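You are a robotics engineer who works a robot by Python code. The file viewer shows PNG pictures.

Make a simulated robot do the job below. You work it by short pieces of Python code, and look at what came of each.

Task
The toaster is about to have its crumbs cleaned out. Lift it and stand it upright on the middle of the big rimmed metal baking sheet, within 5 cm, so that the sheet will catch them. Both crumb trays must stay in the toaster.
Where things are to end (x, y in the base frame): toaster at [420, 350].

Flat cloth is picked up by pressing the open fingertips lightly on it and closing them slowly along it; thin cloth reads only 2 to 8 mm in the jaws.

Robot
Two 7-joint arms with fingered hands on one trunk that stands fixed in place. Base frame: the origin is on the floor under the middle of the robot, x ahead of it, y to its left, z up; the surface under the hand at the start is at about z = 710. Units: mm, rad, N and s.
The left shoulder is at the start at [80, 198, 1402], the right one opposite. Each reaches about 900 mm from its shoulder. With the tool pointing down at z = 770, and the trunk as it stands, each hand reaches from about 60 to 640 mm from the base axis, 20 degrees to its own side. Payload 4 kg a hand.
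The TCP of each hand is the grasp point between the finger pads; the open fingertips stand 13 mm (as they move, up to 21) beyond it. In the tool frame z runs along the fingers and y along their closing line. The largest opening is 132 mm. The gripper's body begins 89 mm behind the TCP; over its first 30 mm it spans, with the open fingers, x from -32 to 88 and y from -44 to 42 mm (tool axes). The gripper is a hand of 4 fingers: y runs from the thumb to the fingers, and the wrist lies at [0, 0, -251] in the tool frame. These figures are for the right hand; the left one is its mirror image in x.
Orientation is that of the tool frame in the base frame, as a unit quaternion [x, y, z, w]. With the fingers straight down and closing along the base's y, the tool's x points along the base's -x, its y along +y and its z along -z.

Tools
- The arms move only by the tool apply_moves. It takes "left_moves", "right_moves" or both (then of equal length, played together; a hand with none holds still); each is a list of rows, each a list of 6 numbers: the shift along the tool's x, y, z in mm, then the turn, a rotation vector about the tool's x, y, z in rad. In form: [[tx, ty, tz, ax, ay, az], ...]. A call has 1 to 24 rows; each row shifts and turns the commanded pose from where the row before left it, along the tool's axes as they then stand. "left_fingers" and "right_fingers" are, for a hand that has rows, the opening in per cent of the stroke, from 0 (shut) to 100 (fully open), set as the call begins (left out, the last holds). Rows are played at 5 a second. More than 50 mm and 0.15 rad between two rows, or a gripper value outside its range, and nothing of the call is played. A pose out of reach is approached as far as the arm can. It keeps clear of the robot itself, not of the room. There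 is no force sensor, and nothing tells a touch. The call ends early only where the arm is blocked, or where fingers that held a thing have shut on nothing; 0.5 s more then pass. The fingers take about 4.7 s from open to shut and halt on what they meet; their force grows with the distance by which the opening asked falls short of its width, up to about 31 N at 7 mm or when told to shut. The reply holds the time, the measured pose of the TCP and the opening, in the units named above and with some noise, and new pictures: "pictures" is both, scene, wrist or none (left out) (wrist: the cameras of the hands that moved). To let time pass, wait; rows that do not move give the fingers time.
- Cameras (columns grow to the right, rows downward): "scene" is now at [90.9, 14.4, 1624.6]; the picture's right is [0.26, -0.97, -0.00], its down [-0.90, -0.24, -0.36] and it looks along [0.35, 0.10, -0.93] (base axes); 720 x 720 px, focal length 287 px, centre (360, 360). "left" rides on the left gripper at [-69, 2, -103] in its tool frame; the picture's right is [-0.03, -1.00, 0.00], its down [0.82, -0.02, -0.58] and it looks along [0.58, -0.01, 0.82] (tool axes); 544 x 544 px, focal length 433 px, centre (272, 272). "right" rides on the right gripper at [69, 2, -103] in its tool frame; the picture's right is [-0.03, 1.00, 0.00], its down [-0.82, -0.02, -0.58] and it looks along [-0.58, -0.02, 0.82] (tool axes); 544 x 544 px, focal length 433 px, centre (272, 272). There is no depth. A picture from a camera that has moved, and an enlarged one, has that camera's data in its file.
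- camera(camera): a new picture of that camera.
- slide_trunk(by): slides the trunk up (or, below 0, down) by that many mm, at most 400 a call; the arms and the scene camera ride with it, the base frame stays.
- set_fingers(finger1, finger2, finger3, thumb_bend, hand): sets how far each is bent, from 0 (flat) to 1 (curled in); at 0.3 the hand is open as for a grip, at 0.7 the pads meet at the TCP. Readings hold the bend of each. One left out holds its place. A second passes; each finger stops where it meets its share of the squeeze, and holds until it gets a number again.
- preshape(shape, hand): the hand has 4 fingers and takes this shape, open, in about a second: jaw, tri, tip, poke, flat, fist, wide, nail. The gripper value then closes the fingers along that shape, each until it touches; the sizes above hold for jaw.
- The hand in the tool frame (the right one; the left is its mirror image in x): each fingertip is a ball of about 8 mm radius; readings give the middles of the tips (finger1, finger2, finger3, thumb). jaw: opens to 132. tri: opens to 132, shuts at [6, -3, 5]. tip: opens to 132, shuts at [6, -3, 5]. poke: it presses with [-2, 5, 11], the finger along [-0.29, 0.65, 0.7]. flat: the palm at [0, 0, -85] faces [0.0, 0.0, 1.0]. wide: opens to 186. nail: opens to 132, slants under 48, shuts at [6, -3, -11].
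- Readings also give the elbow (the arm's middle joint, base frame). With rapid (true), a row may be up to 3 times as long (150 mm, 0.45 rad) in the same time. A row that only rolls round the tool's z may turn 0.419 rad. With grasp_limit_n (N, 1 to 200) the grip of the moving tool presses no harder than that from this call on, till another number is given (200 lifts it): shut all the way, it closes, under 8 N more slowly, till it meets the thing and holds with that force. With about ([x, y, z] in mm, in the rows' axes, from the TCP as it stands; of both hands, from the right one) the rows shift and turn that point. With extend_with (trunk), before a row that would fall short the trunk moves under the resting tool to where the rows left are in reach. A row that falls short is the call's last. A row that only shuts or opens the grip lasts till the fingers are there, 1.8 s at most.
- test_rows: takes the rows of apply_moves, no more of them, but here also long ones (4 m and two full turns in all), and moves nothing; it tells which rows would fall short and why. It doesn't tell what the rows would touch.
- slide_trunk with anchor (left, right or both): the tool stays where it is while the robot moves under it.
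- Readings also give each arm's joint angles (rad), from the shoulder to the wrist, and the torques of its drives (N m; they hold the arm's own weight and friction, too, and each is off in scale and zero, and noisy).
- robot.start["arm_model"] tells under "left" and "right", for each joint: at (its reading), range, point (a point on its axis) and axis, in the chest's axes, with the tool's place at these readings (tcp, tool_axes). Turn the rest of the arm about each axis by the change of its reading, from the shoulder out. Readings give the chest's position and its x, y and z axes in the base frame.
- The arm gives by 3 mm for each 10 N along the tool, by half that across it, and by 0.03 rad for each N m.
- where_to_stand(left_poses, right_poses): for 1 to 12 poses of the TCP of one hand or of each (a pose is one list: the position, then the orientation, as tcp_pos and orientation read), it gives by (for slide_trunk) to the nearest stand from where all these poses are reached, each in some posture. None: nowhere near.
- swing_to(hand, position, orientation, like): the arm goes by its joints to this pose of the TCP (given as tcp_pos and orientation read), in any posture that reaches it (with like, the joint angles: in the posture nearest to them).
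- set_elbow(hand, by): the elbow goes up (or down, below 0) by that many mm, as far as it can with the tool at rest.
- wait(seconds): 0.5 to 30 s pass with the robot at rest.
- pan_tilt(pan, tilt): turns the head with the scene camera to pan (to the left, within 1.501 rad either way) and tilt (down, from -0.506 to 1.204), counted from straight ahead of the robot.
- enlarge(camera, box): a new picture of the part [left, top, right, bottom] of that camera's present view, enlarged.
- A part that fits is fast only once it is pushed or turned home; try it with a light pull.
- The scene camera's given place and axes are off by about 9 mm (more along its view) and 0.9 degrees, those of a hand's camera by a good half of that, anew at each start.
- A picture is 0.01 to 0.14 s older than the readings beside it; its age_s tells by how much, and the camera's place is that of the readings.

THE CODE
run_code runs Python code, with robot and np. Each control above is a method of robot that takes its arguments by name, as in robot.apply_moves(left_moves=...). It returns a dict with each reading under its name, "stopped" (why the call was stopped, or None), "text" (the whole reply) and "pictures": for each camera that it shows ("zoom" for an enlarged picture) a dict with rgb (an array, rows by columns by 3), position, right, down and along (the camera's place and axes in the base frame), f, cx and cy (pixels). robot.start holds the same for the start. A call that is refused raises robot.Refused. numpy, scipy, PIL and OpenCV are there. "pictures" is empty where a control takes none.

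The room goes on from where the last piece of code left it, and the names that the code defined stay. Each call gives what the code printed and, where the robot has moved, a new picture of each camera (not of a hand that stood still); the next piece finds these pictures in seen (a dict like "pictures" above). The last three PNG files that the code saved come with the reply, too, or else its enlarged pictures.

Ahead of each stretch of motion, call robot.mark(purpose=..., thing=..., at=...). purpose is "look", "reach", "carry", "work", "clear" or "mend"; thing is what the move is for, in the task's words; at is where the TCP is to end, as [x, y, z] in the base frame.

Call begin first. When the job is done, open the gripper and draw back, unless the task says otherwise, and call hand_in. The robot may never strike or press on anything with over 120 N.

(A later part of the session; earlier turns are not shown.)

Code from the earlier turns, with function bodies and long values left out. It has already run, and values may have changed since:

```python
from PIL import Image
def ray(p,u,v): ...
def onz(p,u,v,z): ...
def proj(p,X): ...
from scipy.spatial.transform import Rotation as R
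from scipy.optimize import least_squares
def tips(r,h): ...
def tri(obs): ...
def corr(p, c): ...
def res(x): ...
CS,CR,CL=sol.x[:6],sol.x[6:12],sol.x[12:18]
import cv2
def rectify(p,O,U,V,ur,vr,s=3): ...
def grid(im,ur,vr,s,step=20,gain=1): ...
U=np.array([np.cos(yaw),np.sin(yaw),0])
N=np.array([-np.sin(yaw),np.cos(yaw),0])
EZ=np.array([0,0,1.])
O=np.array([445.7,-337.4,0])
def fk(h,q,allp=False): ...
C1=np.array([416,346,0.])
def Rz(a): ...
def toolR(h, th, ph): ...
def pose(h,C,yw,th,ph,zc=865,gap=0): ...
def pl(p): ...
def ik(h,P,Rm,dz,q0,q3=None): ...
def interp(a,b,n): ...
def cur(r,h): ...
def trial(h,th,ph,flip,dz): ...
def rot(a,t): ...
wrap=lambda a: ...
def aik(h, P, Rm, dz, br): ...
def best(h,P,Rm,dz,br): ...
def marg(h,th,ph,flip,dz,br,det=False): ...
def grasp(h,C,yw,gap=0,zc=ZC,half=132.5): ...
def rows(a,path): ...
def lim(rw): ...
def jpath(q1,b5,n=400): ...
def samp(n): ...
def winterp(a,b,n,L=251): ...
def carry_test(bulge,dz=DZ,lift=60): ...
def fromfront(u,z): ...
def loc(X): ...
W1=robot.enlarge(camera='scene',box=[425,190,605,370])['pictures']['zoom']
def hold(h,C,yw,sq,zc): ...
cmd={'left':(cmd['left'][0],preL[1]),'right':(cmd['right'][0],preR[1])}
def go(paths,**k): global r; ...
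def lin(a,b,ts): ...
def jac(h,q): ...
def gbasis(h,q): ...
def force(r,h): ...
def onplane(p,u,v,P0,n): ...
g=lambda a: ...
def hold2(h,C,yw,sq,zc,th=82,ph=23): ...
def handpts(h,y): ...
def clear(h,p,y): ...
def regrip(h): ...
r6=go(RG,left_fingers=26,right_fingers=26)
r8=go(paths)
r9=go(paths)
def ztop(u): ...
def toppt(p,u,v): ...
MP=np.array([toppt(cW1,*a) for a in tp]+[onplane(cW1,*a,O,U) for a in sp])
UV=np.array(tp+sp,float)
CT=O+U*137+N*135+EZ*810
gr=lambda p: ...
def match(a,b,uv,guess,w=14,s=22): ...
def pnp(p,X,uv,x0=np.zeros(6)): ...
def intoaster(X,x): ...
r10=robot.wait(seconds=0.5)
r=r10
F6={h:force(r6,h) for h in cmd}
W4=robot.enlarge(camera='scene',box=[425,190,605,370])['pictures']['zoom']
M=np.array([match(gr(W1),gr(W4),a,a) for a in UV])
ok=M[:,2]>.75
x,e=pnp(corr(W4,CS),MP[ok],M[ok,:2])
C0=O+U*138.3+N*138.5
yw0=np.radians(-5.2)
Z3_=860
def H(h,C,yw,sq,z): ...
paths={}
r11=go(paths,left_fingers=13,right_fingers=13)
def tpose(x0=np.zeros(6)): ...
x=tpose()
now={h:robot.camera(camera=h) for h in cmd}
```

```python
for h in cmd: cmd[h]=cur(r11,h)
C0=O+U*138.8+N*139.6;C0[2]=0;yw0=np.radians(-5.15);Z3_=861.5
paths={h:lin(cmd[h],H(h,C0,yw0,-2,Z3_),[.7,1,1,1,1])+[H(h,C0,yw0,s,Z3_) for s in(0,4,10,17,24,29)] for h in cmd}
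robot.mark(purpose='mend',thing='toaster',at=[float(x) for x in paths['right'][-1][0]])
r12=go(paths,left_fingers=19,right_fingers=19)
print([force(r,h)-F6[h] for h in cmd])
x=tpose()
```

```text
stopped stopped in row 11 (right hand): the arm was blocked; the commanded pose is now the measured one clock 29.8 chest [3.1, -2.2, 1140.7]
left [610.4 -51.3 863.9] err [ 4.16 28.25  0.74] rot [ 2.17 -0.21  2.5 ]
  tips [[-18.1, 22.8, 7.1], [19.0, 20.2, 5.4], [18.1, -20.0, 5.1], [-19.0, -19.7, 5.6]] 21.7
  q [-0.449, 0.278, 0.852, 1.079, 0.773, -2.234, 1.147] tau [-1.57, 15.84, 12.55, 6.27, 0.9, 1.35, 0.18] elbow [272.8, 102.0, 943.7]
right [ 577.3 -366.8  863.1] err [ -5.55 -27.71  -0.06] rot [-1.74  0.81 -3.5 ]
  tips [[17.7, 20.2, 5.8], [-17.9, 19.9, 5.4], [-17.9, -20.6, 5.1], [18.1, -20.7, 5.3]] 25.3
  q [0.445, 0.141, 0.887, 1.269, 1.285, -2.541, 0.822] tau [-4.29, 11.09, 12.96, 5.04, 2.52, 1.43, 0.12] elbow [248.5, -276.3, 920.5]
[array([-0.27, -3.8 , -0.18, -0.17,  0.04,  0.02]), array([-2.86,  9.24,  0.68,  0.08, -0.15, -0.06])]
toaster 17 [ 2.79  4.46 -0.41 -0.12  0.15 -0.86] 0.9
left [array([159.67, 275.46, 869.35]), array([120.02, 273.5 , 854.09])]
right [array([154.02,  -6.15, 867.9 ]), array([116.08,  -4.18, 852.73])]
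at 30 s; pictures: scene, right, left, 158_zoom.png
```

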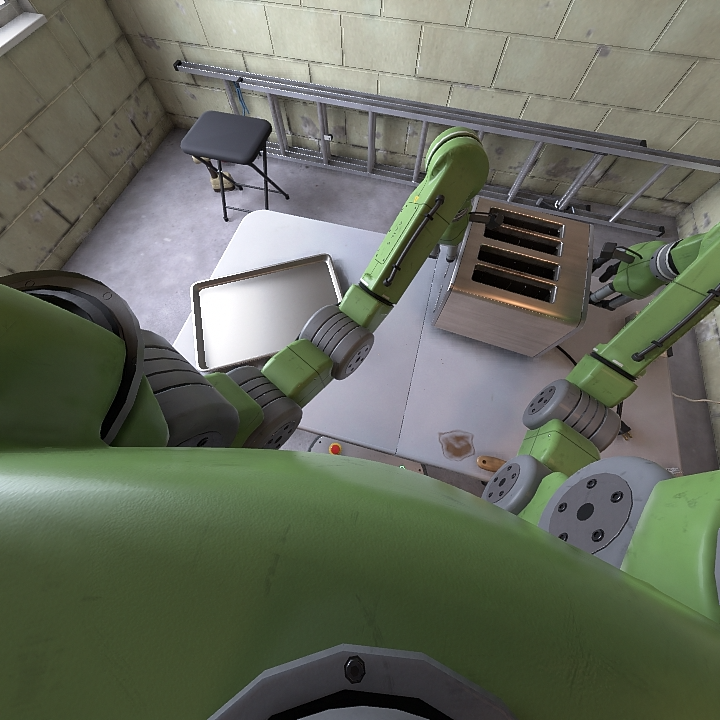

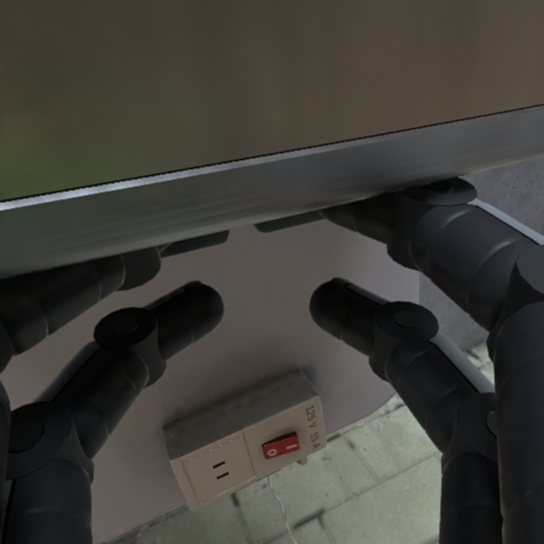

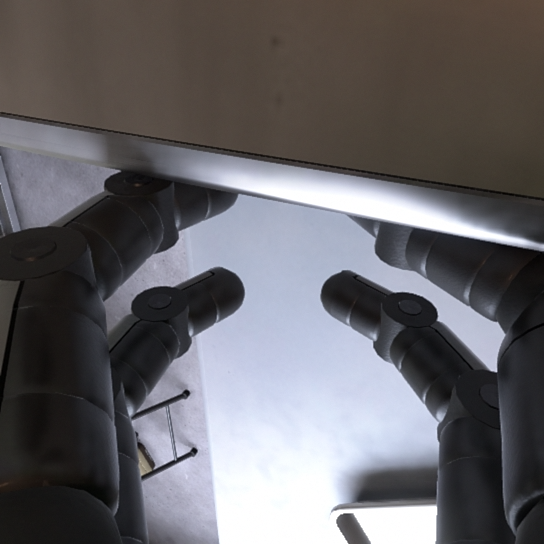

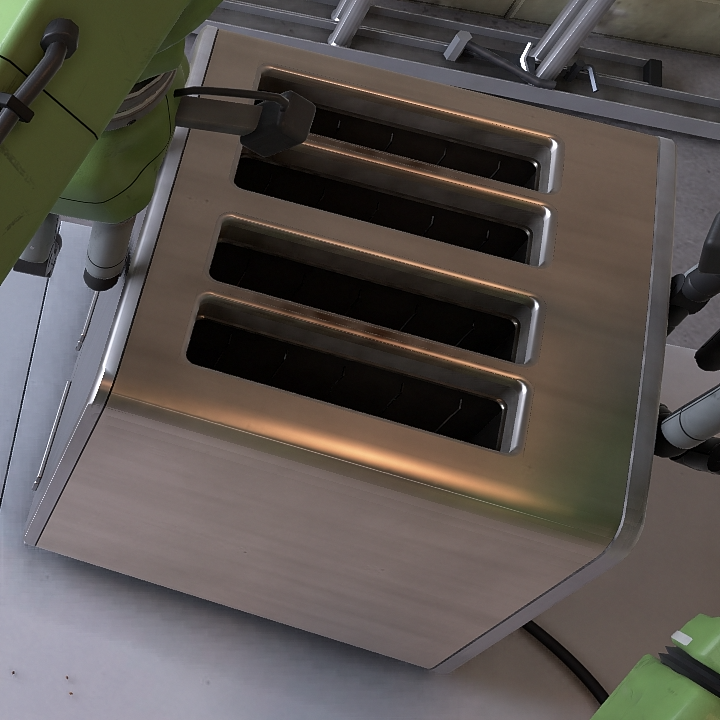

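```python
for h in cmd: cmd[h]=cur(r12,h)
C0=O+U*136.5+N*134.5+np.array([2.7,4.6,0]);C0[2]=0;yw0=np.radians(-5.25)
YW1=np.radians(30.6);DY=YW1-yw0
PIN={'left':dict(u=59,v=113.5,ph=8,out=9),'right':dict(u=-59,v=-100,ph=3,out=3)}
def pinch(h,C,yw,z,roll,du=0,dv=0):
    s=1 if h=='right' else -1;k=PIN[h]
    Rm=Rz(yw)@toolR(h,*np.radians([90-k['out'],k['ph']]))@Rz(roll[h])
    c=C+Rz(yw)@np.array([k['u']+du,k['v']+dv,z])
    return c-Rm@np.array([0,0,5]),Rm
ZP=876
for sg in(1,-1):
    roll={'left':sg*np.pi/2,'right':-sg*np.pi/2}
    for h in cmd:
        for up in(60,):
            ms=[best(h,*pinch(h,C0,yw0,ZP+40,roll),-260,-1),best(h,*pinch(h,C0,yw0,ZP,roll),-260,-1)]+[best(h,*pinch(h,C0+(C1-C0)*t,yw0+DY*t,ZP+70,roll),-260+up,-1) for t in(0,.25,.5,.75,1)]+[best(h,*pinch(h,C1,YW1,ZP+10,roll),-260+up,-1)]
            print(sg,h,np.array([m for m,q in ms]),ms[0][1],ms[6][1]);print(pinch(h,C0,yw0,ZP,roll)[1].T)
    for up in(0,60,110):
        paths={}
        for h in cmd:
            p=[(cmd[h][0]+EZ*55,cmd[h][1]),pinch(h,C0,yw0,ZP+42,roll),pinch(h,C0,yw0,ZP,roll),pinch(h,C0,yw0,ZP+20,roll)]
            p+=[pinch(h,C0+(C1-C0)*t+np.array([20,6,0])*np.sin(np.pi*t),yw0+DY*t,ZP+70-up,roll) for t in np.linspace(0,1,11)]
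            p+=[pinch(h,C1,YW1,ZP-up,roll),pinch(h,C1,YW1,ZP+60-up,roll)]
            paths[h]=p
        print(up,robot.test_rows(**{h+'_moves':rows(cmd[h],p) for h,p in paths.items()})['text'].split('left fingertips')[0])
```

```text
1 left [ 0.59  0.68  0.66  0.46  0.15 -9.   -9.    0.26] [-0.43  1.03  0.5   0.43  0.89 -2.22 -0.42] None
[[ 0.99 -0.09  0.14]
 [-0.11 -0.98  0.15]
 [ 0.12 -0.17 -0.98]]
1 right [-9.    0.07 -0.02 -9.   -9.    0.06  0.39  0.51] None [-0.89  0.45  1.3   0.22  0.98 -2.45 -0.26]
[[-0.99  0.09 -0.05]
 [ 0.09  0.99  0.05]
 [ 0.06  0.05 -1.  ]]
0 left hand would fall short: row 11, 12, 13, 14, 15, 16, 17 (row 11: joint 3, 6 at its end (1 is at the shoulder); short by 63.0 mm and 0.07 rad; the last pose is in reach with the trunk moved by 100.0 mm; with extend_with the robot looks for a place from which the rows are in reach)
right hand would fall short: row 2, 5, 6, 7, 8, 9, 10, 11, 12, 13, 14, 15, 16, 17 (row 2: joint 3, 6 at its end (1 is at the shoulder); short by 15.0 mm and 0.279 rad; another posture of the arm reaches the last pose; with extend_with the robot looks for a place from which the rows are in reach)

60 left hand would fall short: row 14, 15 (row 14: joint 3, 6 at its end (1 is at the shoulder); short by 42.0 mm and 0.052 rad; another posture of the arm reaches the last pose; with extend_with the robot looks for a place from which the rows are in reach)
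right hand would fall short: row 2, 6, 7, 8, 9, 10, 11, 12, 13, 14 (row 2: joint 3, 6 at its end (1 is at the shoulder); short by 15.0 mm and 0.279 rad; another posture of the arm reaches the last pose; with extend_with the robot looks for a place from which the rows are in reach)

110 right hand would fall short: row 2 (row 2: joint 3, 6 at its end (1 is at the shoulder); short by 15.0 mm and 0.279 rad; the last pose is in reach with the trunk moved by -50.0 mm; with extend_with the robot looks for a place from which the rows are in reach)

-1 left [ 0.34  0.4   0.38  0.3   0.05 -9.   -9.    0.26] [-0.43  1.03  0.6   0.28  0.84 -2.14  2.66] None
[[-0.99  0.09 -0.14]
 [ 0.11  0.98 -0.15]
 [ 0.12 -0.17 -0.98]]
-1 right [-9.    0.07 -0.02 -9.   -9.   -0.11  0.19  0.28] None [-0.89  0.48  1.4   0.02  0.88 -2.32  2.79]
[[ 0.99 -0.09  0.05]
 [-0.09 -0.99 -0.05]
 [ 0.06  0.05 -1.  ]]
0 left hand would fall short: row 10, 11, 12, 13, 14, 15, 16, 17 (row 10: joint 3, 7 at its end (1 is at the shoulder); short by 21.0 mm and 0.017 rad; the last pose is in reach with the trunk moved by 100.0 mm; with extend_with the robot looks for a place from which the rows are in reach)
right hand would fall short: row 2, 5, 6, 7, 8, 9, 10, 11, 12, 13, 14, 15, 16, 17 (row 2: joint 3, 6 at its end (1 is at the shoulder); short by 13.0 mm and 0.244 rad; another posture of the arm reaches the last pose; with extend_with the robot looks for a place from which the rows are in reach)

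60 left hand would fall short: row 14, 15 (row 14: joint 3, 6 at its end (1 is at the shoulder); short by 42.0 mm and 0.052 rad; another posture of the arm reaches the last pose; with extend_with the robot looks for a place from which the rows are in reach)
right hand would fall short: row 2, 6, 7, 8, 9, 10, 11, 12, 13, 14 (row 2: joint 3, 6 at its end (1 is at the shoulder); short by 13.0 mm and 0.244 rad; another posture of the arm reaches the last pose; with extend_with the robot looks for a place from which the rows are in reach)

110 right hand would fall short: row 2 (row 2: joint 3, 6 at its end (1 is at the shoulder); short by 13.0 mm and 0.244 rad; the last pose is in reach with the trunk moved by -50.0 mm; with extend_with the robot looks for a place from which the rows are in reach)
at 30 s; pictures: scene
```

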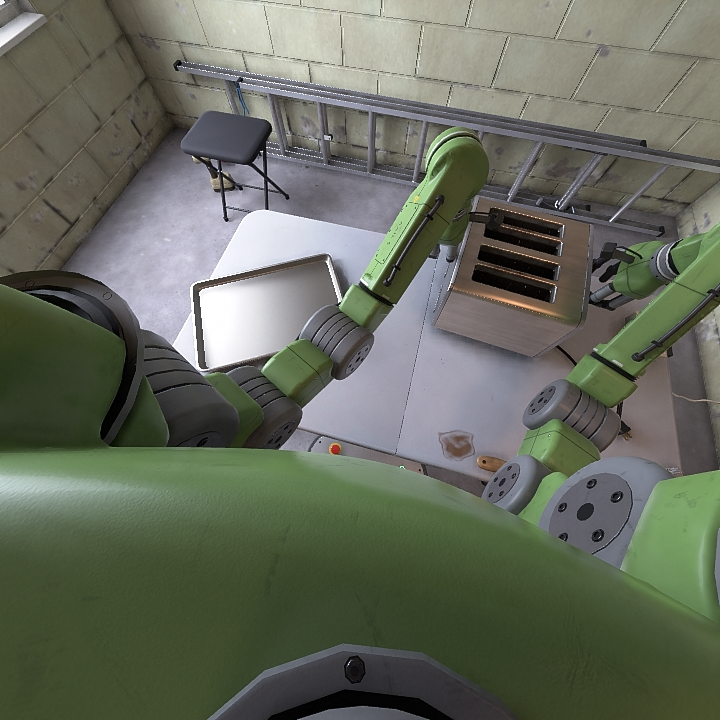

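```python
PIN={'left':dict(u=59,v=113.5,ph=8,out=9),'right':dict(u=-59,v=-100,ph=5,out=3)}
roll={'left':np.pi/2,'right':-np.pi/2};OUT={'left':N,'right':-N};UP=62
def over(h,a,dz=0):
    b=pinch(h,C0,yw0,ZP+42-dz,roll);ts=np.cumsum([.5]+[1]*11+[.5]);return lin(a,b,ts/ts[-1])
paths={h:[(cmd[h][0]+OUT[h]*6,cmd[h][1])]+over(h,(cmd[h][0]+OUT[h]*6,cmd[h][1]),UP)+[pinch(h,C0,yw0,ZP-5-UP,roll)] for h in cmd}
t=robot.test_rows(**{h+'_moves':rows(cmd[h],p) for h,p in paths.items()})['text'];print(t);assert t.startswith('every row')
for h in cmd: print(lim(rows(cmd[h],paths[h])),np.array([clear(h,(p[0]+EZ*UP,p[1]),min(21+3*i,35 if h=='left' else 49)) for i,p in enumerate(paths[h][:-1])]).round())
robot.mark(purpose='mend',thing='toaster',at=[float(v) for v in pinch('right',C0,yw0,ZP+42,roll)[0]])
go({h:p[:1] for h,p in paths.items()});assert r['stopped'] is None
r=robot.slide_trunk(by=UP);assert r['stopped'] is None
for h in cmd: cmd[h]=(cmd[h][0]+EZ*UP,cmd[h][1]);print(cur(r,h)[0]-cmd[h][0])
r13=go({h:over(h,cmd[h]) for h in cmd},left_fingers=41,right_fingers=63)
x=tpose()
for h in cmd: print(h,np.array([intoaster(t,x) for t in tips(r,h)]))
```

```text
every row is in reach
left fingertips at the last pose, as now bent (base frame): [[644.0, -126.0, 808.0], [679.0, -126.0, 814.0], [684.0, -86.0, 808.0], [648.0, -83.0, 801.0]]
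right fingertips at the last pose, as now bent (base frame): [[511.0, -280.0, 809.0], [546.0, -283.0, 812.0], [543.0, -324.0, 810.0], [508.0, -320.0, 806.0]]
(15, np.float64(47.0), np.float64(0.132)) [16. 15. 13. 13. 13. 14. 15. 15. 16. 16. 16. 16. 15. 14.]
(15, np.float64(47.0), np.float64(0.134)) [ 9.  7.  5.  4.  3.  2.  3.  4.  6.  8.  9. 10. 10. 10.]
stopped None clock 30.5 chest [2.9, -1.7, 1140.7]
left [610.3 -46.2 862. ] err [-0.58 -0.88 -1.9 ] rot [-0.12 -0.18 -0.26]
  tips [[-18.9, 19.6, 5.6], [19.0, 20.2, 5.4], [18.1, -20.0, 5.1], [-19.0, -20.0, 5.3]] 25.0
  q [-0.438, 0.269, 0.859, 1.086, 0.784, -2.236, 1.136] tau [0.98, 15.65, 12.18, 6.43, -0.24, 0.31, 0.15] elbow [271.9, 109.2, 939.5]
right [ 576.3 -369.   863.3] err [-0.52  3.78  0.2 ] rot [ 0.26 -0.14  0.71]
  tips [[17.8, 19.9, 6.1], [-17.9, 19.9, 5.4], [-17.9, -20.6, 5.1], [20.2, -23.1, 6.1]] 25.7
  q [0.457, 0.148, 0.883, 1.262, 1.295, -2.538, 0.806] tau [-0.07, 13.36, 13.08, 4.98, 0.54, 0.47, -0.05] elbow [245.4, -280.5, 919.0]
[-0.48 -2.28 -2.2 ]
[ 1.18  1.38 -1.2 ]
stopped None clock 34.9 chest [4.8, -1.4, 1205.1]
left [ 664.6 -103.9  922.2] err [ 0.83 -2.69 -0.69] rot [-0.17 -0.03 -0.35]
  tips [[-18.2, 35.1, 4.8], [18.0, 34.5, 5.2], [18.7, -35.3, 4.7], [-19.4, -34.9, 5.6]] 53.5
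  q [-0.436, 0.981, 0.241, 0.735, 0.885, -2.204, -0.435] tau [0.7, 20.67, 12.84, 7.2, 0.0, 0.11, 0.15] elbow [360.8, 67.5, 1087.8]
right [ 526.8 -303.7  922.8] err [-0.09  0.38 -0.17] rot [0.3  0.06 0.77]
  tips [[18.0, 49.2, 4.8], [-18.0, 49.2, 4.7], [-18.3, -49.1, 5.7], [18.5, -48.7, 6.5]] 81.7
  q [0.272, -0.082, 1.478, 0.733, 1.332, -2.812, -0.476] tau [-0.17, 11.97, 13.95, 5.46, 0.38, -0.05, -0.02] elbow [230.1, -241.9, 1044.2]
toaster 14 [ 2.9   4.57 -0.3   0.01 -0.06 -0.69] 0.38
left [array([177.4 , 210.93, 920.73]), array([178.22, 279.91, 908.73])]
right [array([ 58.48,  83.75, 919.69]), array([ 59.95, -13.88, 912.38])]
left [[177.4  210.93 920.73]
 [213.32 211.28 925.28]
 [215.83 280.26 914.84]
 [178.22 279.91 908.73]]
right [[ 58.48  83.75 919.69]
 [ 94.34  84.24 922.84]
 [ 96.55 -13.82 916.27]
 [ 59.95 -13.88 912.38]]
at 35 s; pictures: scene, right, left, 171_zoom.png
```

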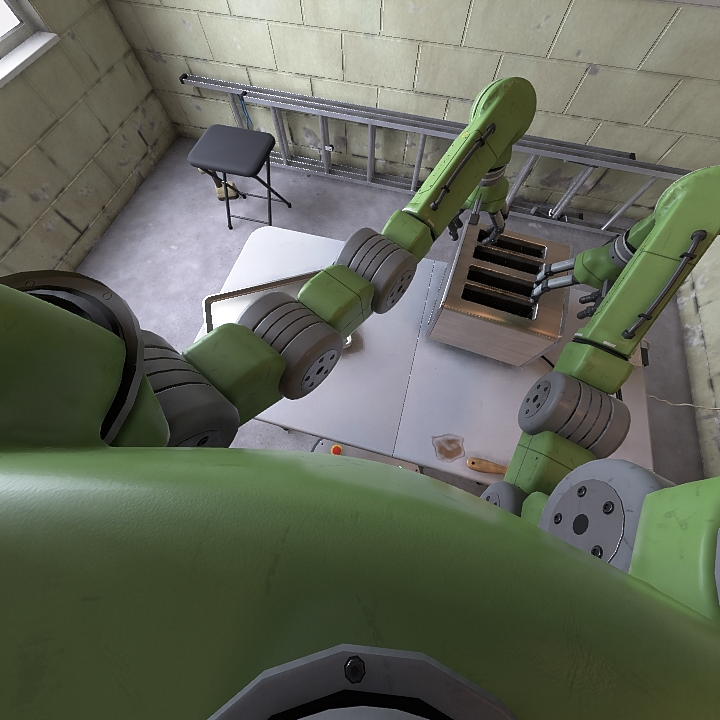

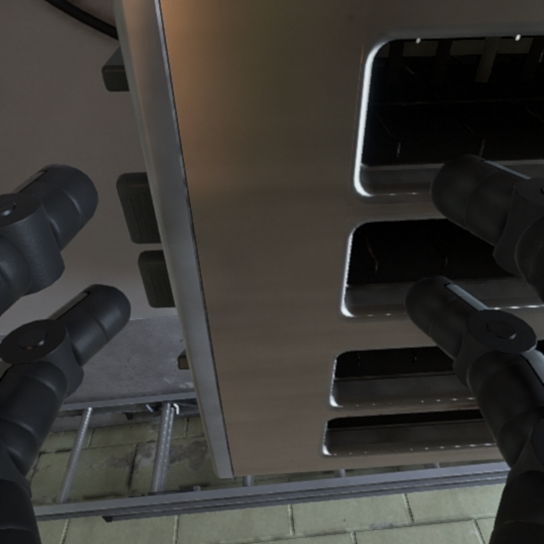

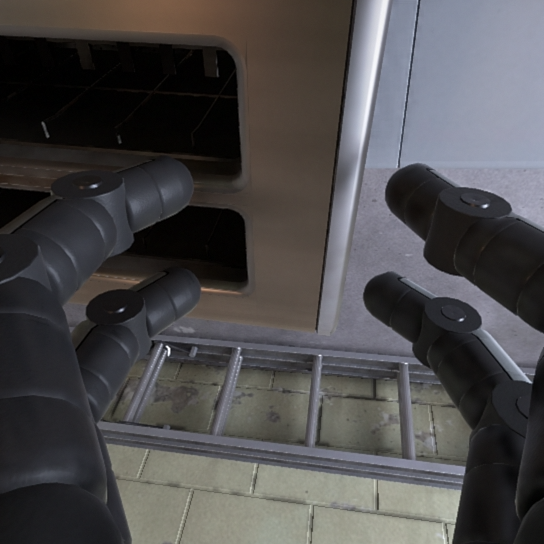

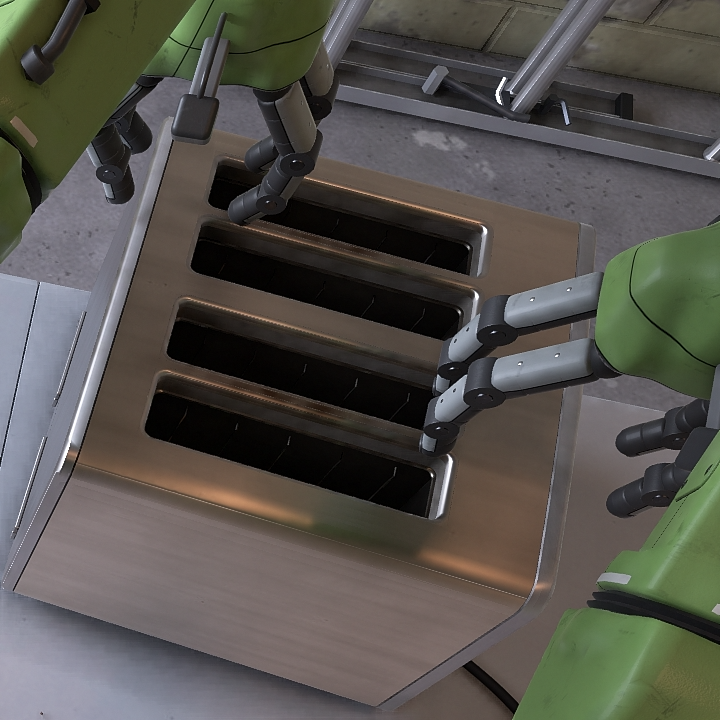

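```python
seen13=dict(seen);X13=np.array([2.8,4.6,0,0,0,-0.75])
Rt=R.from_rotvec(np.radians(X13[3:]));O2=CT+X13[:3]+Rt.apply(O-CT);U2=Rt.apply(U);N2=Rt.apply(N)
ims=[]
for h,c,ur,vr in(('right',CR,(10,150),(-40,110)),('left',CL,(130,270),(150,300))):
    p=corr(seen[h],c);im=rectify(p,O2+EZ*897,U2,N2,ur,vr,5);im=grid(g(im),ur,vr,5,step=10)
    for t in tips(r13,h):
        a=intoaster(t,X13);cv2.circle(im,(int((a[0]-ur[0])*5),int((vr[1]-a[1])*5)),40,(255,0,0),1)
    ims.append(im);print(h,[proj(p,t) for t in tips(r13,h)],intoaster(p['position'],X13))
Image.fromarray(np.hstack(ims)).save('div.png')
```

```text
right [array([461.25, 187.3 ]), array([434.52, 297.03]), array([115.13, 302.38]), array([ 84.49, 191.96])] [   3.01   29.45 1015.09]
left [array([142.11, 193.57]), array([160.56, 294.07]), array([371.32, 300.6 ]), array([390.58, 194.  ])] [ 110.14  263.5  1016.78]
at 35 s; pictures: div.png
```

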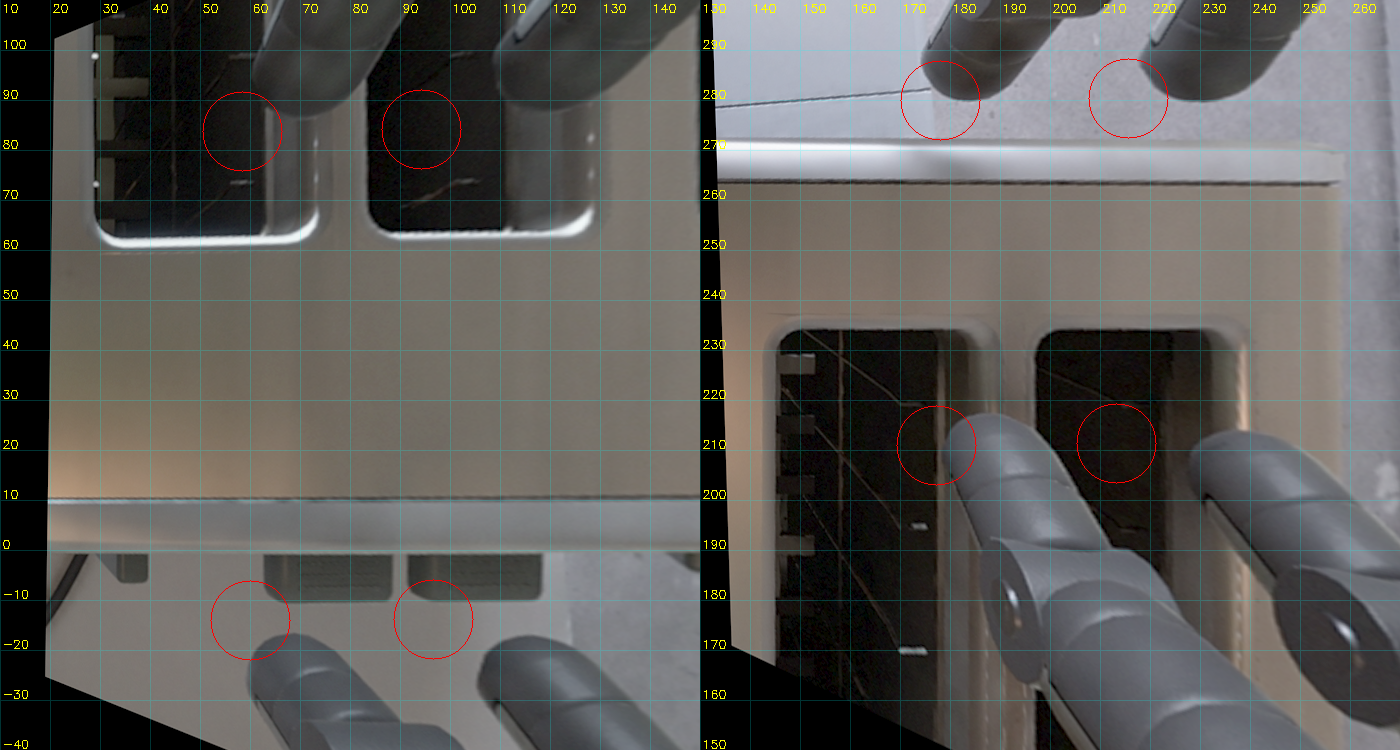

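```python
obs={'right':[(463,185),(431,301),(105,309),(66,195)],'left':[(164,187),(175,294),(389,297),(415,193)]}
CC={};ims=[]
for h,ur,vr in(('right',(10,150),(-40,110)),('left',(130,270),(150,300))):
    T=tips(r13,h)
    f=lambda c:np.r_[c/[3,3,4,.35,.35,.35],np.ravel([(proj(corr(seen13[h],c),t)-o)/2.5 for t,o in zip(T,obs[h])])]
    s=least_squares(f,np.zeros(6));CC[h]=s.x;print(h,s.x,s.fun[6:]*2.5)
    p=corr(seen13[h],s.x);im=rectify(p,O2+EZ*897,U2,N2,ur,vr,5);im=grid(g(im),ur,vr,5,step=10)
    for t in T:
        a=intoaster(t,X13);cv2.circle(im,(int((a[0]-ur[0])*5),int((vr[1]-a[1])*5)),40,(255,0,0),1)
    ims.append(im);print(intoaster(p['position'],X13))
Image.fromarray(np.hstack(ims)).save('div.png')
```

```text
right [ 2.23 -1.24 10.52 -0.01  0.06  0.25] [-2.43  2.06  2.54 -0.28 -1.91 -1.16  2.3  -1.12]
[   5.16   31.73 1011.12]
left [-5.64  1.12 -0.95 -0.03 -0.05 -0.18] [-2.56  2.5   2.05 -2.19  1.38  2.18 -1.44 -2.29]
[ 111.8   257.88 1016.75]
at 35 s; pictures: div.png
```

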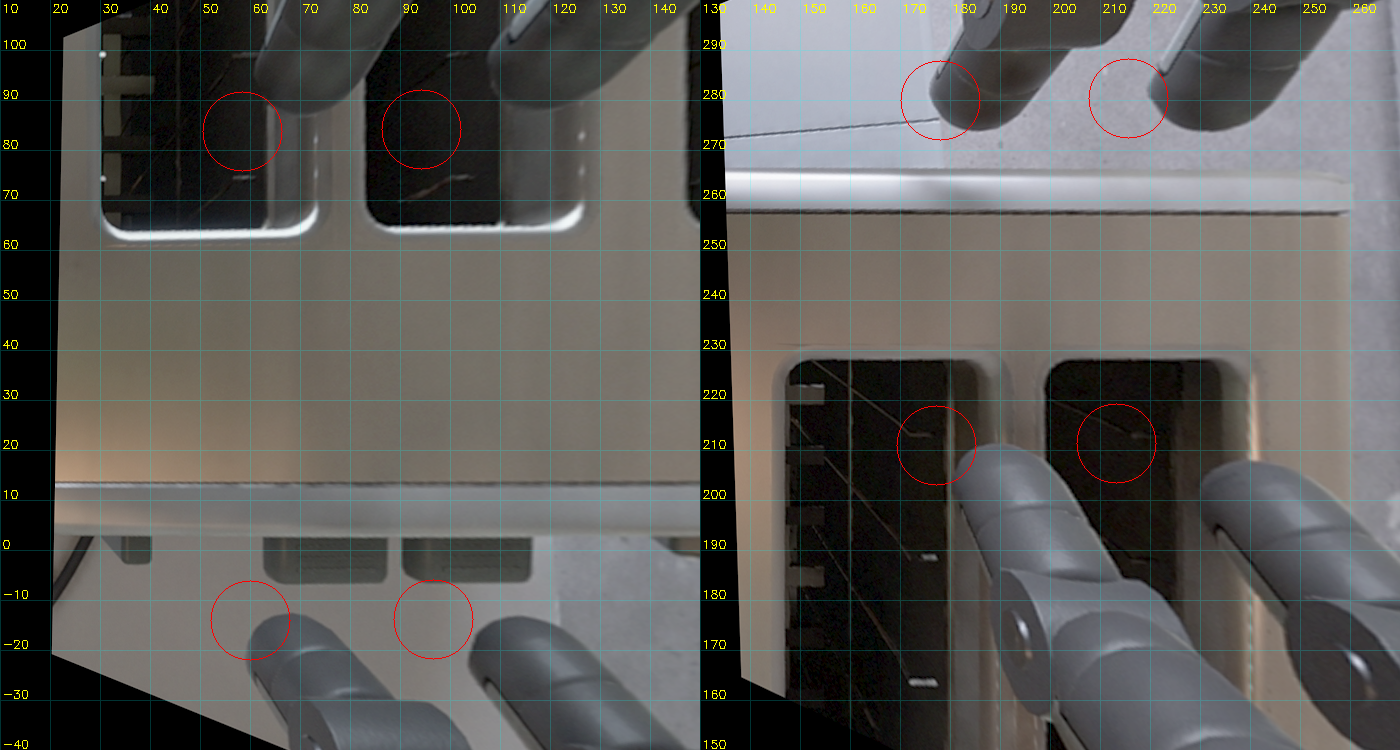

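```python
PIN['left']['u']+=1;PIN['left']['v']+=1.5;PIN['right']['u']+=2.6;PIN['right']['v']-=1.3
ZP=876.5
paths={h:[pinch(h,C0,yw0,ZP+d_,roll) for d_ in(33,22,12,5,0)] for h in cmd}
robot.mark(purpose='reach',thing='toaster',at=[float(v) for v in paths['right'][-1][0]])
r14=go(paths);print([force(r,h) for h in cmd],[force(r13,h) for h in cmd])
for h in cmd: print(h,np.array([intoaster(t,X13) for t in tips(r,h)]))
assert r['stopped'] is None and all(cur(r,h)[0][2]-cmd[h][0][2]<3 for h in cmd)
r15=go({h:[cmd[h]] for h in cmd},left_fingers=0,right_fingers=0);print([force(r,h) for h in cmd])
for h in cmd: print(h,np.array([intoaster(t,X13) for t in tips(r,h)]))
```

```text
stopped None clock 36.1 chest [2.7, -1.5, 1203.1]
left [ 665.2 -102.2  880.5] err [ 0.29 -2.39 -0.89] rot [-0.17 -0.02 -0.24]
  tips [[-18.2, 35.1, 4.8], [18.0, 34.5, 5.2], [18.7, -35.3, 4.7], [-19.4, -34.9, 5.6]] 53.5
  q [-0.433, 0.962, 0.18, 0.74, 0.815, -2.086, -0.513] tau [0.51, 20.43, 13.19, 7.6, -0.09, 0.19, 0.06] elbow [356.3, 67.2, 1070.0]
right [ 529.  -304.7  882.1] err [-0.36  0.92  0.63] rot [ 0.42 -0.17  0.43]
  tips [[18.0, 49.2, 4.8], [-18.0, 49.2, 4.7], [-18.3, -49.1, 5.7], [18.5, -48.7, 6.5]] 81.7
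  q [0.272, -0.117, 1.407, 0.757, 1.138, -2.592, -0.672] tau [-0.44, 11.63, 14.23, 5.8, 0.3, 0.1, -0.05] elbow [226.3, -237.5, 1025.3]
[array([ 0.3 ,  0.67, -0.01, -0.08, -0.18,  0.03]), array([-5.36,  2.55,  1.71,  0.  , -0.22, -0.1 ])] [array([-0.09,  0.99,  0.09, -0.13, -0.06,  0.07]), array([-7.1 ,  2.39,  2.13,  0.08, -0.12, -0.04])]
left [[177.82 212.64 878.8 ]
 [213.74 213.1  883.38]
 [216.05 282.08 872.95]
 [178.44 281.62 866.8 ]]
right [[ 61.12  82.95 878.65]
 [ 96.97  83.25 881.97]
 [ 98.72 -14.8  875.14]
 [ 62.14 -14.67 871.08]]
stopped None clock 38.1 chest [4.5, -2.5, 1203.1]
left [ 664.6 -102.8  879.4] err [-0.31 -2.99 -1.99] rot [ 0.05 -0.04 -0.22]
  tips [[-18.0, 23.1, 5.2], [18.4, 23.0, 5.1], [18.3, -24.7, 3.7], [-18.5, -23.9, 4.6]] 34.5
  q [-0.435, 0.958, 0.18, 0.744, 0.81, -2.087, -0.511] tau [-1.19, 22.34, 14.82, 8.44, 0.73, 0.96, 0.16] elbow [356.4, 70.2, 1069.9]
right [ 529.  -304.   880.8] err [-0.36  1.62 -0.67] rot [0.3  0.06 0.66]
  tips [[17.2, 33.5, 5.3], [-17.8, 33.1, 5.0], [-17.9, -37.1, 4.6], [18.9, -37.2, 4.8]] 56.0
  q [0.272, -0.12, 1.407, 0.764, 1.134, -2.592, -0.675] tau [-1.79, 11.49, 15.43, 6.37, 0.89, 0.45, 0.08] elbow [226.6, -238.6, 1024.5]
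[array([ 0.13, -2.34,  2.33, -0.14, -0.1 ,  0.13]), array([-9.19,  6.61,  5.13, -0.04, -0.29, -0.29])]
left [[177.83 223.78 875.35]
 [213.86 223.81 880.52]
 [214.71 271.15 874.54]
 [178.38 270.3  868.64]]
right [[ 61.96  67.93 875.97]
 [ 96.81  67.96 879.25]
 [ 98.12  -2.14 875.63]
 [ 61.48  -2.69 872.27]]
at 38 s; pictures: scene, right, left
```

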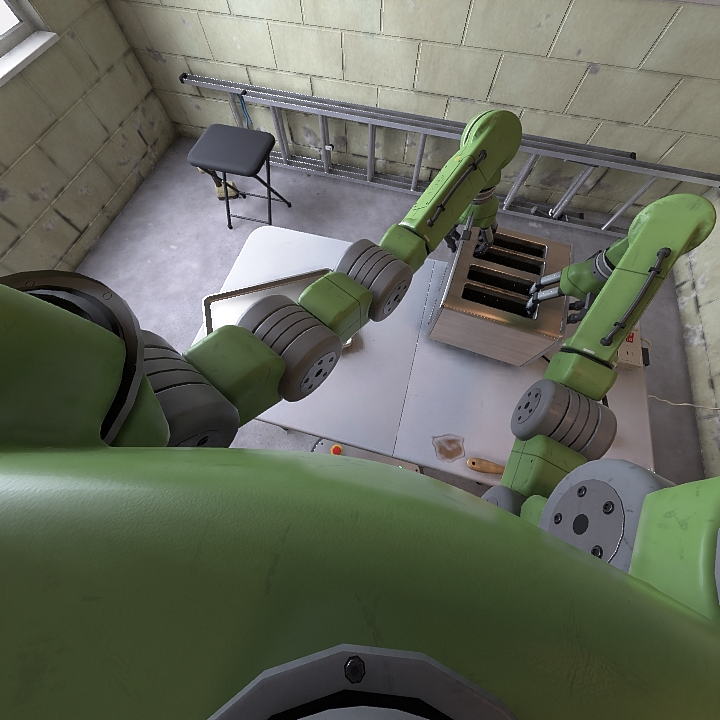

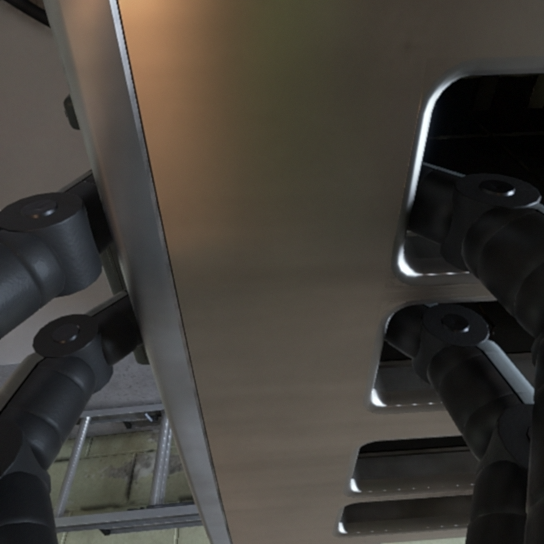

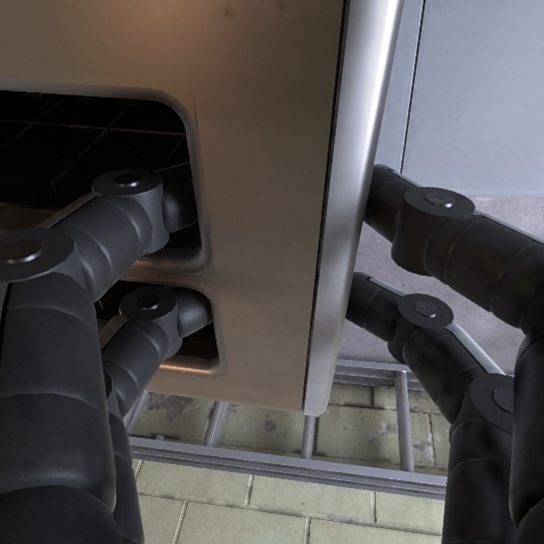

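```python
seen15=dict(seen)
EX={'left':1.25,'right':1.}
paths={h:[pinch(h,C0,yw0,ZP+d_*EX[h],roll) for d_ in(3,8,14,20)] for h in cmd}
robot.mark(purpose='carry',thing='toaster',at=[float(v) for v in paths['right'][-1][0]])
r16=go(paths);print([force(r,h)-force(r14,h) for h in cmd])
x=tpose(np.array([3,4,10,0,0,-.7]))
```

```text
stopped None clock 39.4 chest [8.1, -2.3, 1203.6]
left [ 665.7 -102.5  903.7] err [ 0.79 -2.69 -2.69] rot [ 0.52 -0.07 -0.31]
  tips [[-18.0, 23.1, 5.2], [18.4, 23.0, 5.1], [17.9, -24.2, 3.7], [-18.5, -23.9, 4.6]] 34.4
  q [-0.44, 0.963, 0.232, 0.737, 0.852, -2.171, -0.457] tau [-0.1, 30.63, 20.53, 12.68, 0.94, 1.31, 0.18] elbow [358.7, 67.9, 1076.2]
right [ 528.5 -305.2  901.3] err [-0.86  0.42 -0.17] rot [ 0.07 -0.04  0.53]
  tips [[17.2, 33.5, 5.3], [-17.8, 33.1, 5.0], [-17.9, -37.1, 4.6], [18.7, -36.0, 5.6]] 55.5
  q [0.271, -0.126, 1.494, 0.709, 1.176, -2.644, -0.63] tau [-1.55, 18.15, 22.1, 10.61, 0.94, 0.76, -0.05] elbow [226.0, -239.2, 1036.3]
[array([-0.36, -1.4 , 14.65, -0.24,  0.22,  0.07]), array([-3.14,  3.12, 16.4 , -0.07, -0.01, -0.09])]
toaster 11 [ 1.77  5.24 12.76  1.25  0.7  -1.08] 0.38
left [array([178.36, 225.53, 885.44]), array([178.8 , 271.96, 878.14])]
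right [array([ 62.11,  67.27, 883.92]), array([ 62.18,  -2.2 , 881.21])]
at 39 s; pictures: scene, right, left, 177_zoom.png
```

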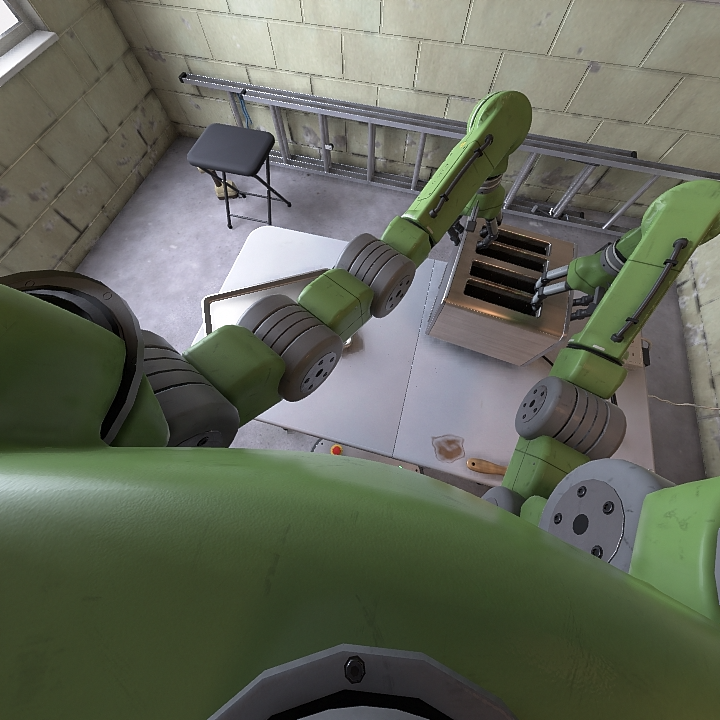

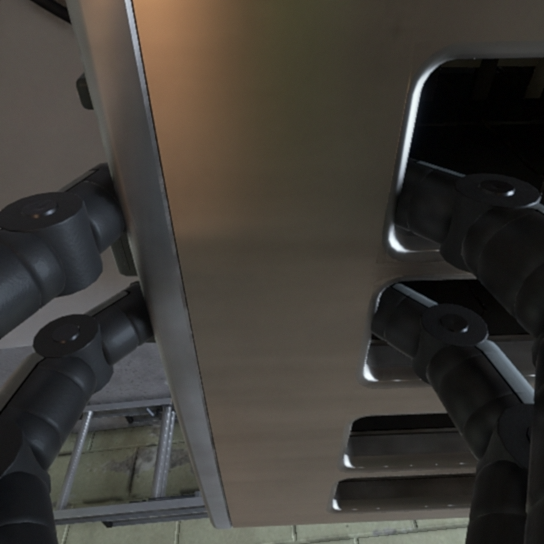

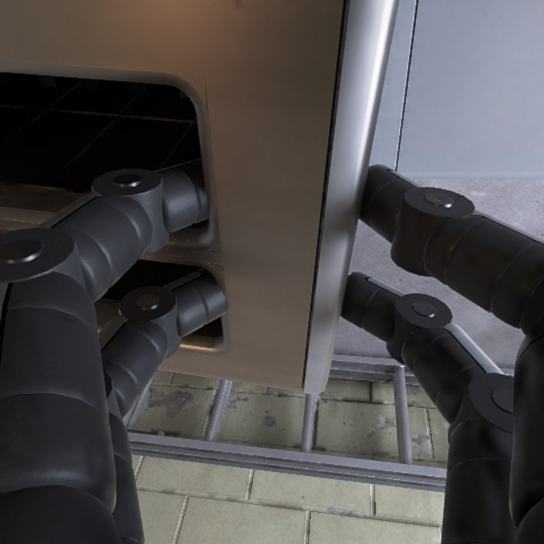

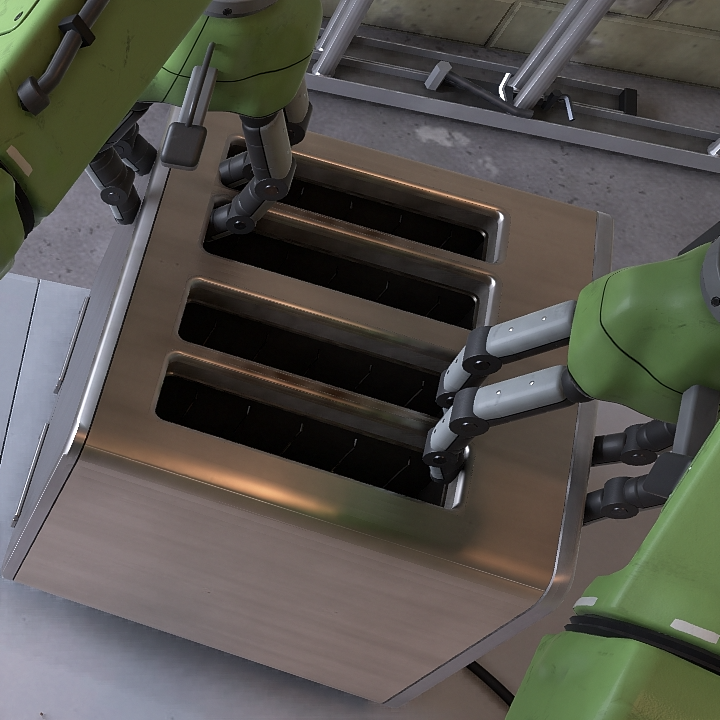

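```python
seen16=dict(seen)
now={h:robot.camera(camera=h)['pictures'][h] for h in cmd}
x=tpose(x)
for h,pts in(('right',[(395,243),(368,372),(347,460),(425,75)]),('left',[(210,245),(218,343),(185,90),(310,388)])):
    print(h,[(a,match(gr(seen16[h]),gr(now[h]),a,a)[:2],match(gr(seen16[h]),gr(seen15[h]),a,(a[0],a[1]+15))[:2]) for a in pts])
Image.fromarray(np.hstack([now['right']['rgb'],now['left']['rgb']])).save('now.png')
```

```text
toaster 11 [ 2.5   5.69  9.7   1.32  0.36 -1.23] 0.44
left [array([177.86, 225.29, 888.11]), array([178.15, 271.72, 880.74])]
right [array([ 61.99,  66.75, 887.53]), array([ 62.21,  -2.72, 884.94])]
right [((395, 243), (392, 235), (405, 267)), ((368, 372), (366, 364), (376, 397)), ((347, 460), (346, 454), (354, 485)), ((425, 75), (421, 68), (437, 93))]
left [((210, 245), (213, 238), (202, 267)), ((218, 343), (220, 337), (214, 365)), ((185, 90), (189, 83), (174, 107)), ((310, 388), (310, 382), (310, 408))]
at 40 s; pictures: now.png
```

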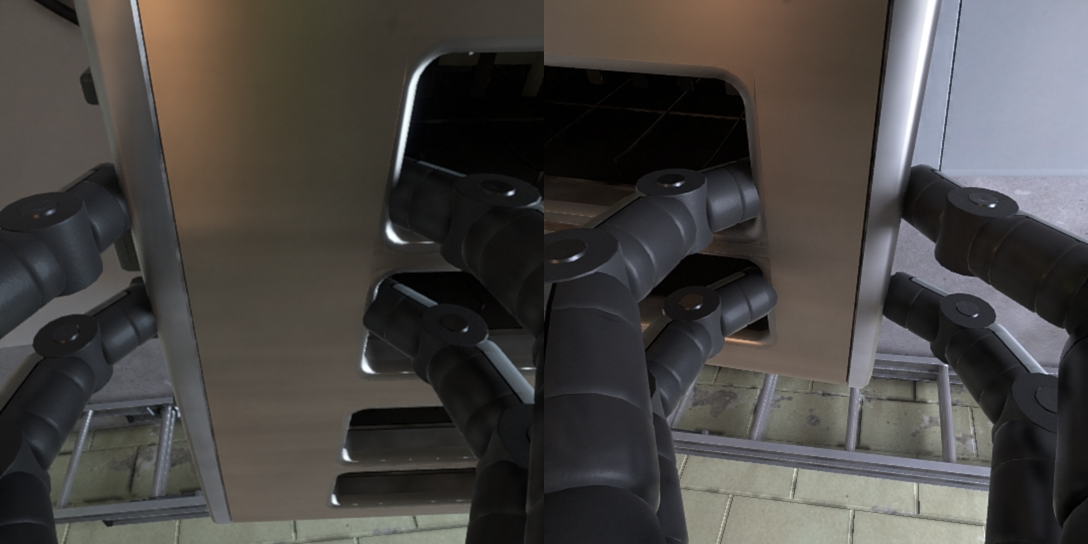

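```python
import time
t0=time.time();a=robot.camera(camera='right');t1=time.time();time.sleep(.25);b=robot.camera(camera='right');t2=time.time()
A_,B_=gr(a['pictures']['right']),gr(b['pictures']['right'])
pts=[(392,235),(366,364),(346,454),(421,68)]
m0=[match(gr(now['right']),A_,p,p)[1]-p[1] for p in pts];m1=[match(gr(now['right']),B_,p,p)[1]-p[1] for p in pts]
print(m0,m1,a['taken'],b['taken'],a['pictures']['right']['age_s'],b['pictures']['right']['age_s'],t1-t0,t2-t0)
if np.mean(m1)<-1.4:
    robot.mark(purpose='mend',thing='toaster',at=[float(v) for v in pinch('right',C0,yw0,ZP+14,roll)[0]])
    r17=go({h:[pinch(h,C0,yw0,ZP+14,roll)] for h in cmd});print([force(r,h)-force(r14,h) for h in cmd])
```

```text
[0, 0, 0, 0] [0, 0, 0, 0]   0.089 0.089 0.6604773998260498 1.3423259258270264
at 40 s; pictures: none, as the robot has not moved
```

```python
r17=robot.wait(seconds=0.5);r=r17;print(r['text'])
now2={h:robot.camera(camera=h)['pictures'][h] for h in cmd}
for h,pts in(('right',[(392,235),(366,364),(346,454),(421,68)]),('left',[(213,238),(220,337),(189,83),(310,382)])):
    print(h,[match(gr(now[h]),gr(now2[h]),p,p)[1]-p[1] for p in pts])
print([force(r,h)-force(r14,h) for h in cmd])
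```

```text
clock: 40.4
left_tcp_pos: [666.5, -102.8, 905.0]
left_orientation: [0.993, -0.054, 0.067, 0.077]
left_opening: 34.4
left_shape: jaw
left_bend: [0.61, 0.61, 0.61, 0.59]
left_fingertips: [[-18.0, 23.1, 5.2], [18.4, 23.0, 5.1], [17.9, -24.2, 3.7], [-18.5, -23.9, 4.6]]
left_joint angles: [-0.44, 0.965, 0.232, 0.737, 0.85, -2.171, -0.457]
left_joint torques: [-0.56, 29.26, 20.23, 12.63, 1.05, 1.32, 0.27]
left_elbow: [357.1, 67.5, 1081.5]
right_tcp_pos: [530.8, -304.6, 900.7]
right_orientation: [0.039, 0.998, 0.025, 0.046]
right_opening: 55.5
right_shape: jaw
right_bend: [0.54, 0.55, 0.53, 0.52]
right_fingertips: [[17.2, 33.5, 5.3], [-17.8, 33.1, 5.0], [-17.9, -37.1, 4.6], [18.7, -36.0, 5.6]]
right_joint angles: [0.271, -0.124, 1.492, 0.71, 1.175, -2.642, -0.63]
right_joint torques: [-1.07, 17.06, 21.31, 10.16, 0.95, 0.67, -0.05]
right_elbow: [226.0, -239.2, 1036.3]
trunk travel left (down, up): [-613.0, 227.0]
chest position: [8.5, -2.5, 1203.7]
chest axes: [[1.0, 0.0, -0.0065], [0.0, 1.0, 0.0024], [0.0065, -0.0024, 1.0]]
head pan, tilt: [0.265, 1.201]
right [0, 0, 0, 0]
left [0, 0, 0, 0]
[array([-1.64, -1.59, 13.68, -0.29,  0.07,  0.14]), array([-4.53,  2.83, 15.06,  0.06, -0.1 , -0.1 ])]
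at 40 s; pictures: scene
```

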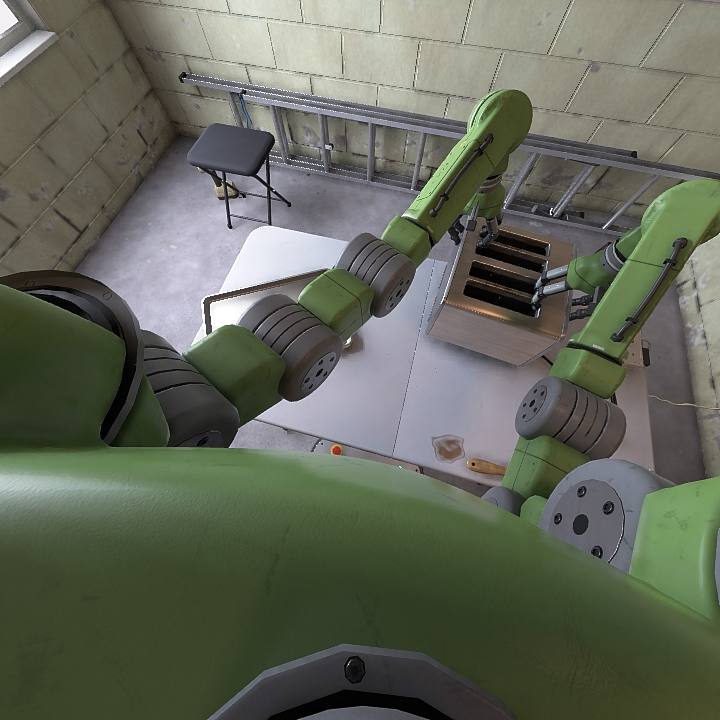

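```python
def Cp(t): return C0+(C1-C0)*t+np.array([20,6,0])*np.sin(np.pi*t),yw0+DY*t
def slip(ref):
    n={h:robot.camera(camera=h)['pictures'][h] for h in cmd}
    for h,pts in(('right',[(392,235),(366,364),(346,454),(421,68)]),('left',[(213,238),(220,337),(189,83),(310,382)])):
        print('slip px',h,[tuple(int(v) for v in np.subtract(match(gr(ref[h]),gr(n[h]),p,p,s=40)[:2],p)) for p in pts])
    return n
HZ={'left':23,'right':23}
paths={h:[pinch(h,*Cp(t),ZP+20*EX[h]+(HZ[h]-20*EX[h])*t/.14,roll) for t in(.015,.05,.09,.125,.14)] for h in cmd}
t=robot.test_rows(**{h+'_moves':rows(cmd[h],p) for h,p in paths.items()})['text'];assert t.startswith('every row'),t
robot.mark(purpose='carry',thing='toaster',at=[float(v) for v in paths['right'][-1][0]])
r18=go(paths);n18=slip(now2);print([force(r,h)-force(r14,h) for h in cmd])
```

```text
stopped None clock 41.8 chest [7.4, -1.6, 1203.2]
left [638.4 -15.7 901.4] err [-0.05 -1.91 -2.99] rot [ 0.19  0.14 -0.29]
  tips [[-18.0, 23.1, 5.2], [18.4, 23.0, 5.1], [17.9, -24.2, 3.7], [-18.5, -23.9, 4.6]] 34.3
  q [-0.323, 0.611, 0.541, 0.942, 1.063, -2.457, -0.271] tau [-0.1, 23.77, 18.06, 10.99, 0.79, 0.87, 0.08] elbow [329.6, 115.6, 1029.6]
right [ 522.2 -230.4  904.1] err [ 0.78  0.26 -0.37] rot [-0.61 -0.06  0.76]
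  tips [[17.2, 33.5, 5.3], [-17.8, 33.1, 5.0], [-17.9, -37.1, 4.6], [18.4, -36.2, 4.1]] 55.5
  q [0.101, -0.244, 1.602, 0.723, 1.157, -2.644, -0.559] tau [-0.8, 17.06, 22.81, 10.64, 1.26, 1.0, 0.05] elbow [208.8, -209.9, 1037.1]
slip px right [(0, 0), (-1, -2), (-1, -4), (1, 1)]
slip px left [(0, 1), (1, -1), (-2, 2), (2, -11)]
[array([-4.21, -0.01, 11.77, -0.29, -0.03,  0.07]), array([-5.3 ,  1.62, 17.69,  0.36, -0.02, -0.17])]
at 42 s; pictures: scene, right, left
```

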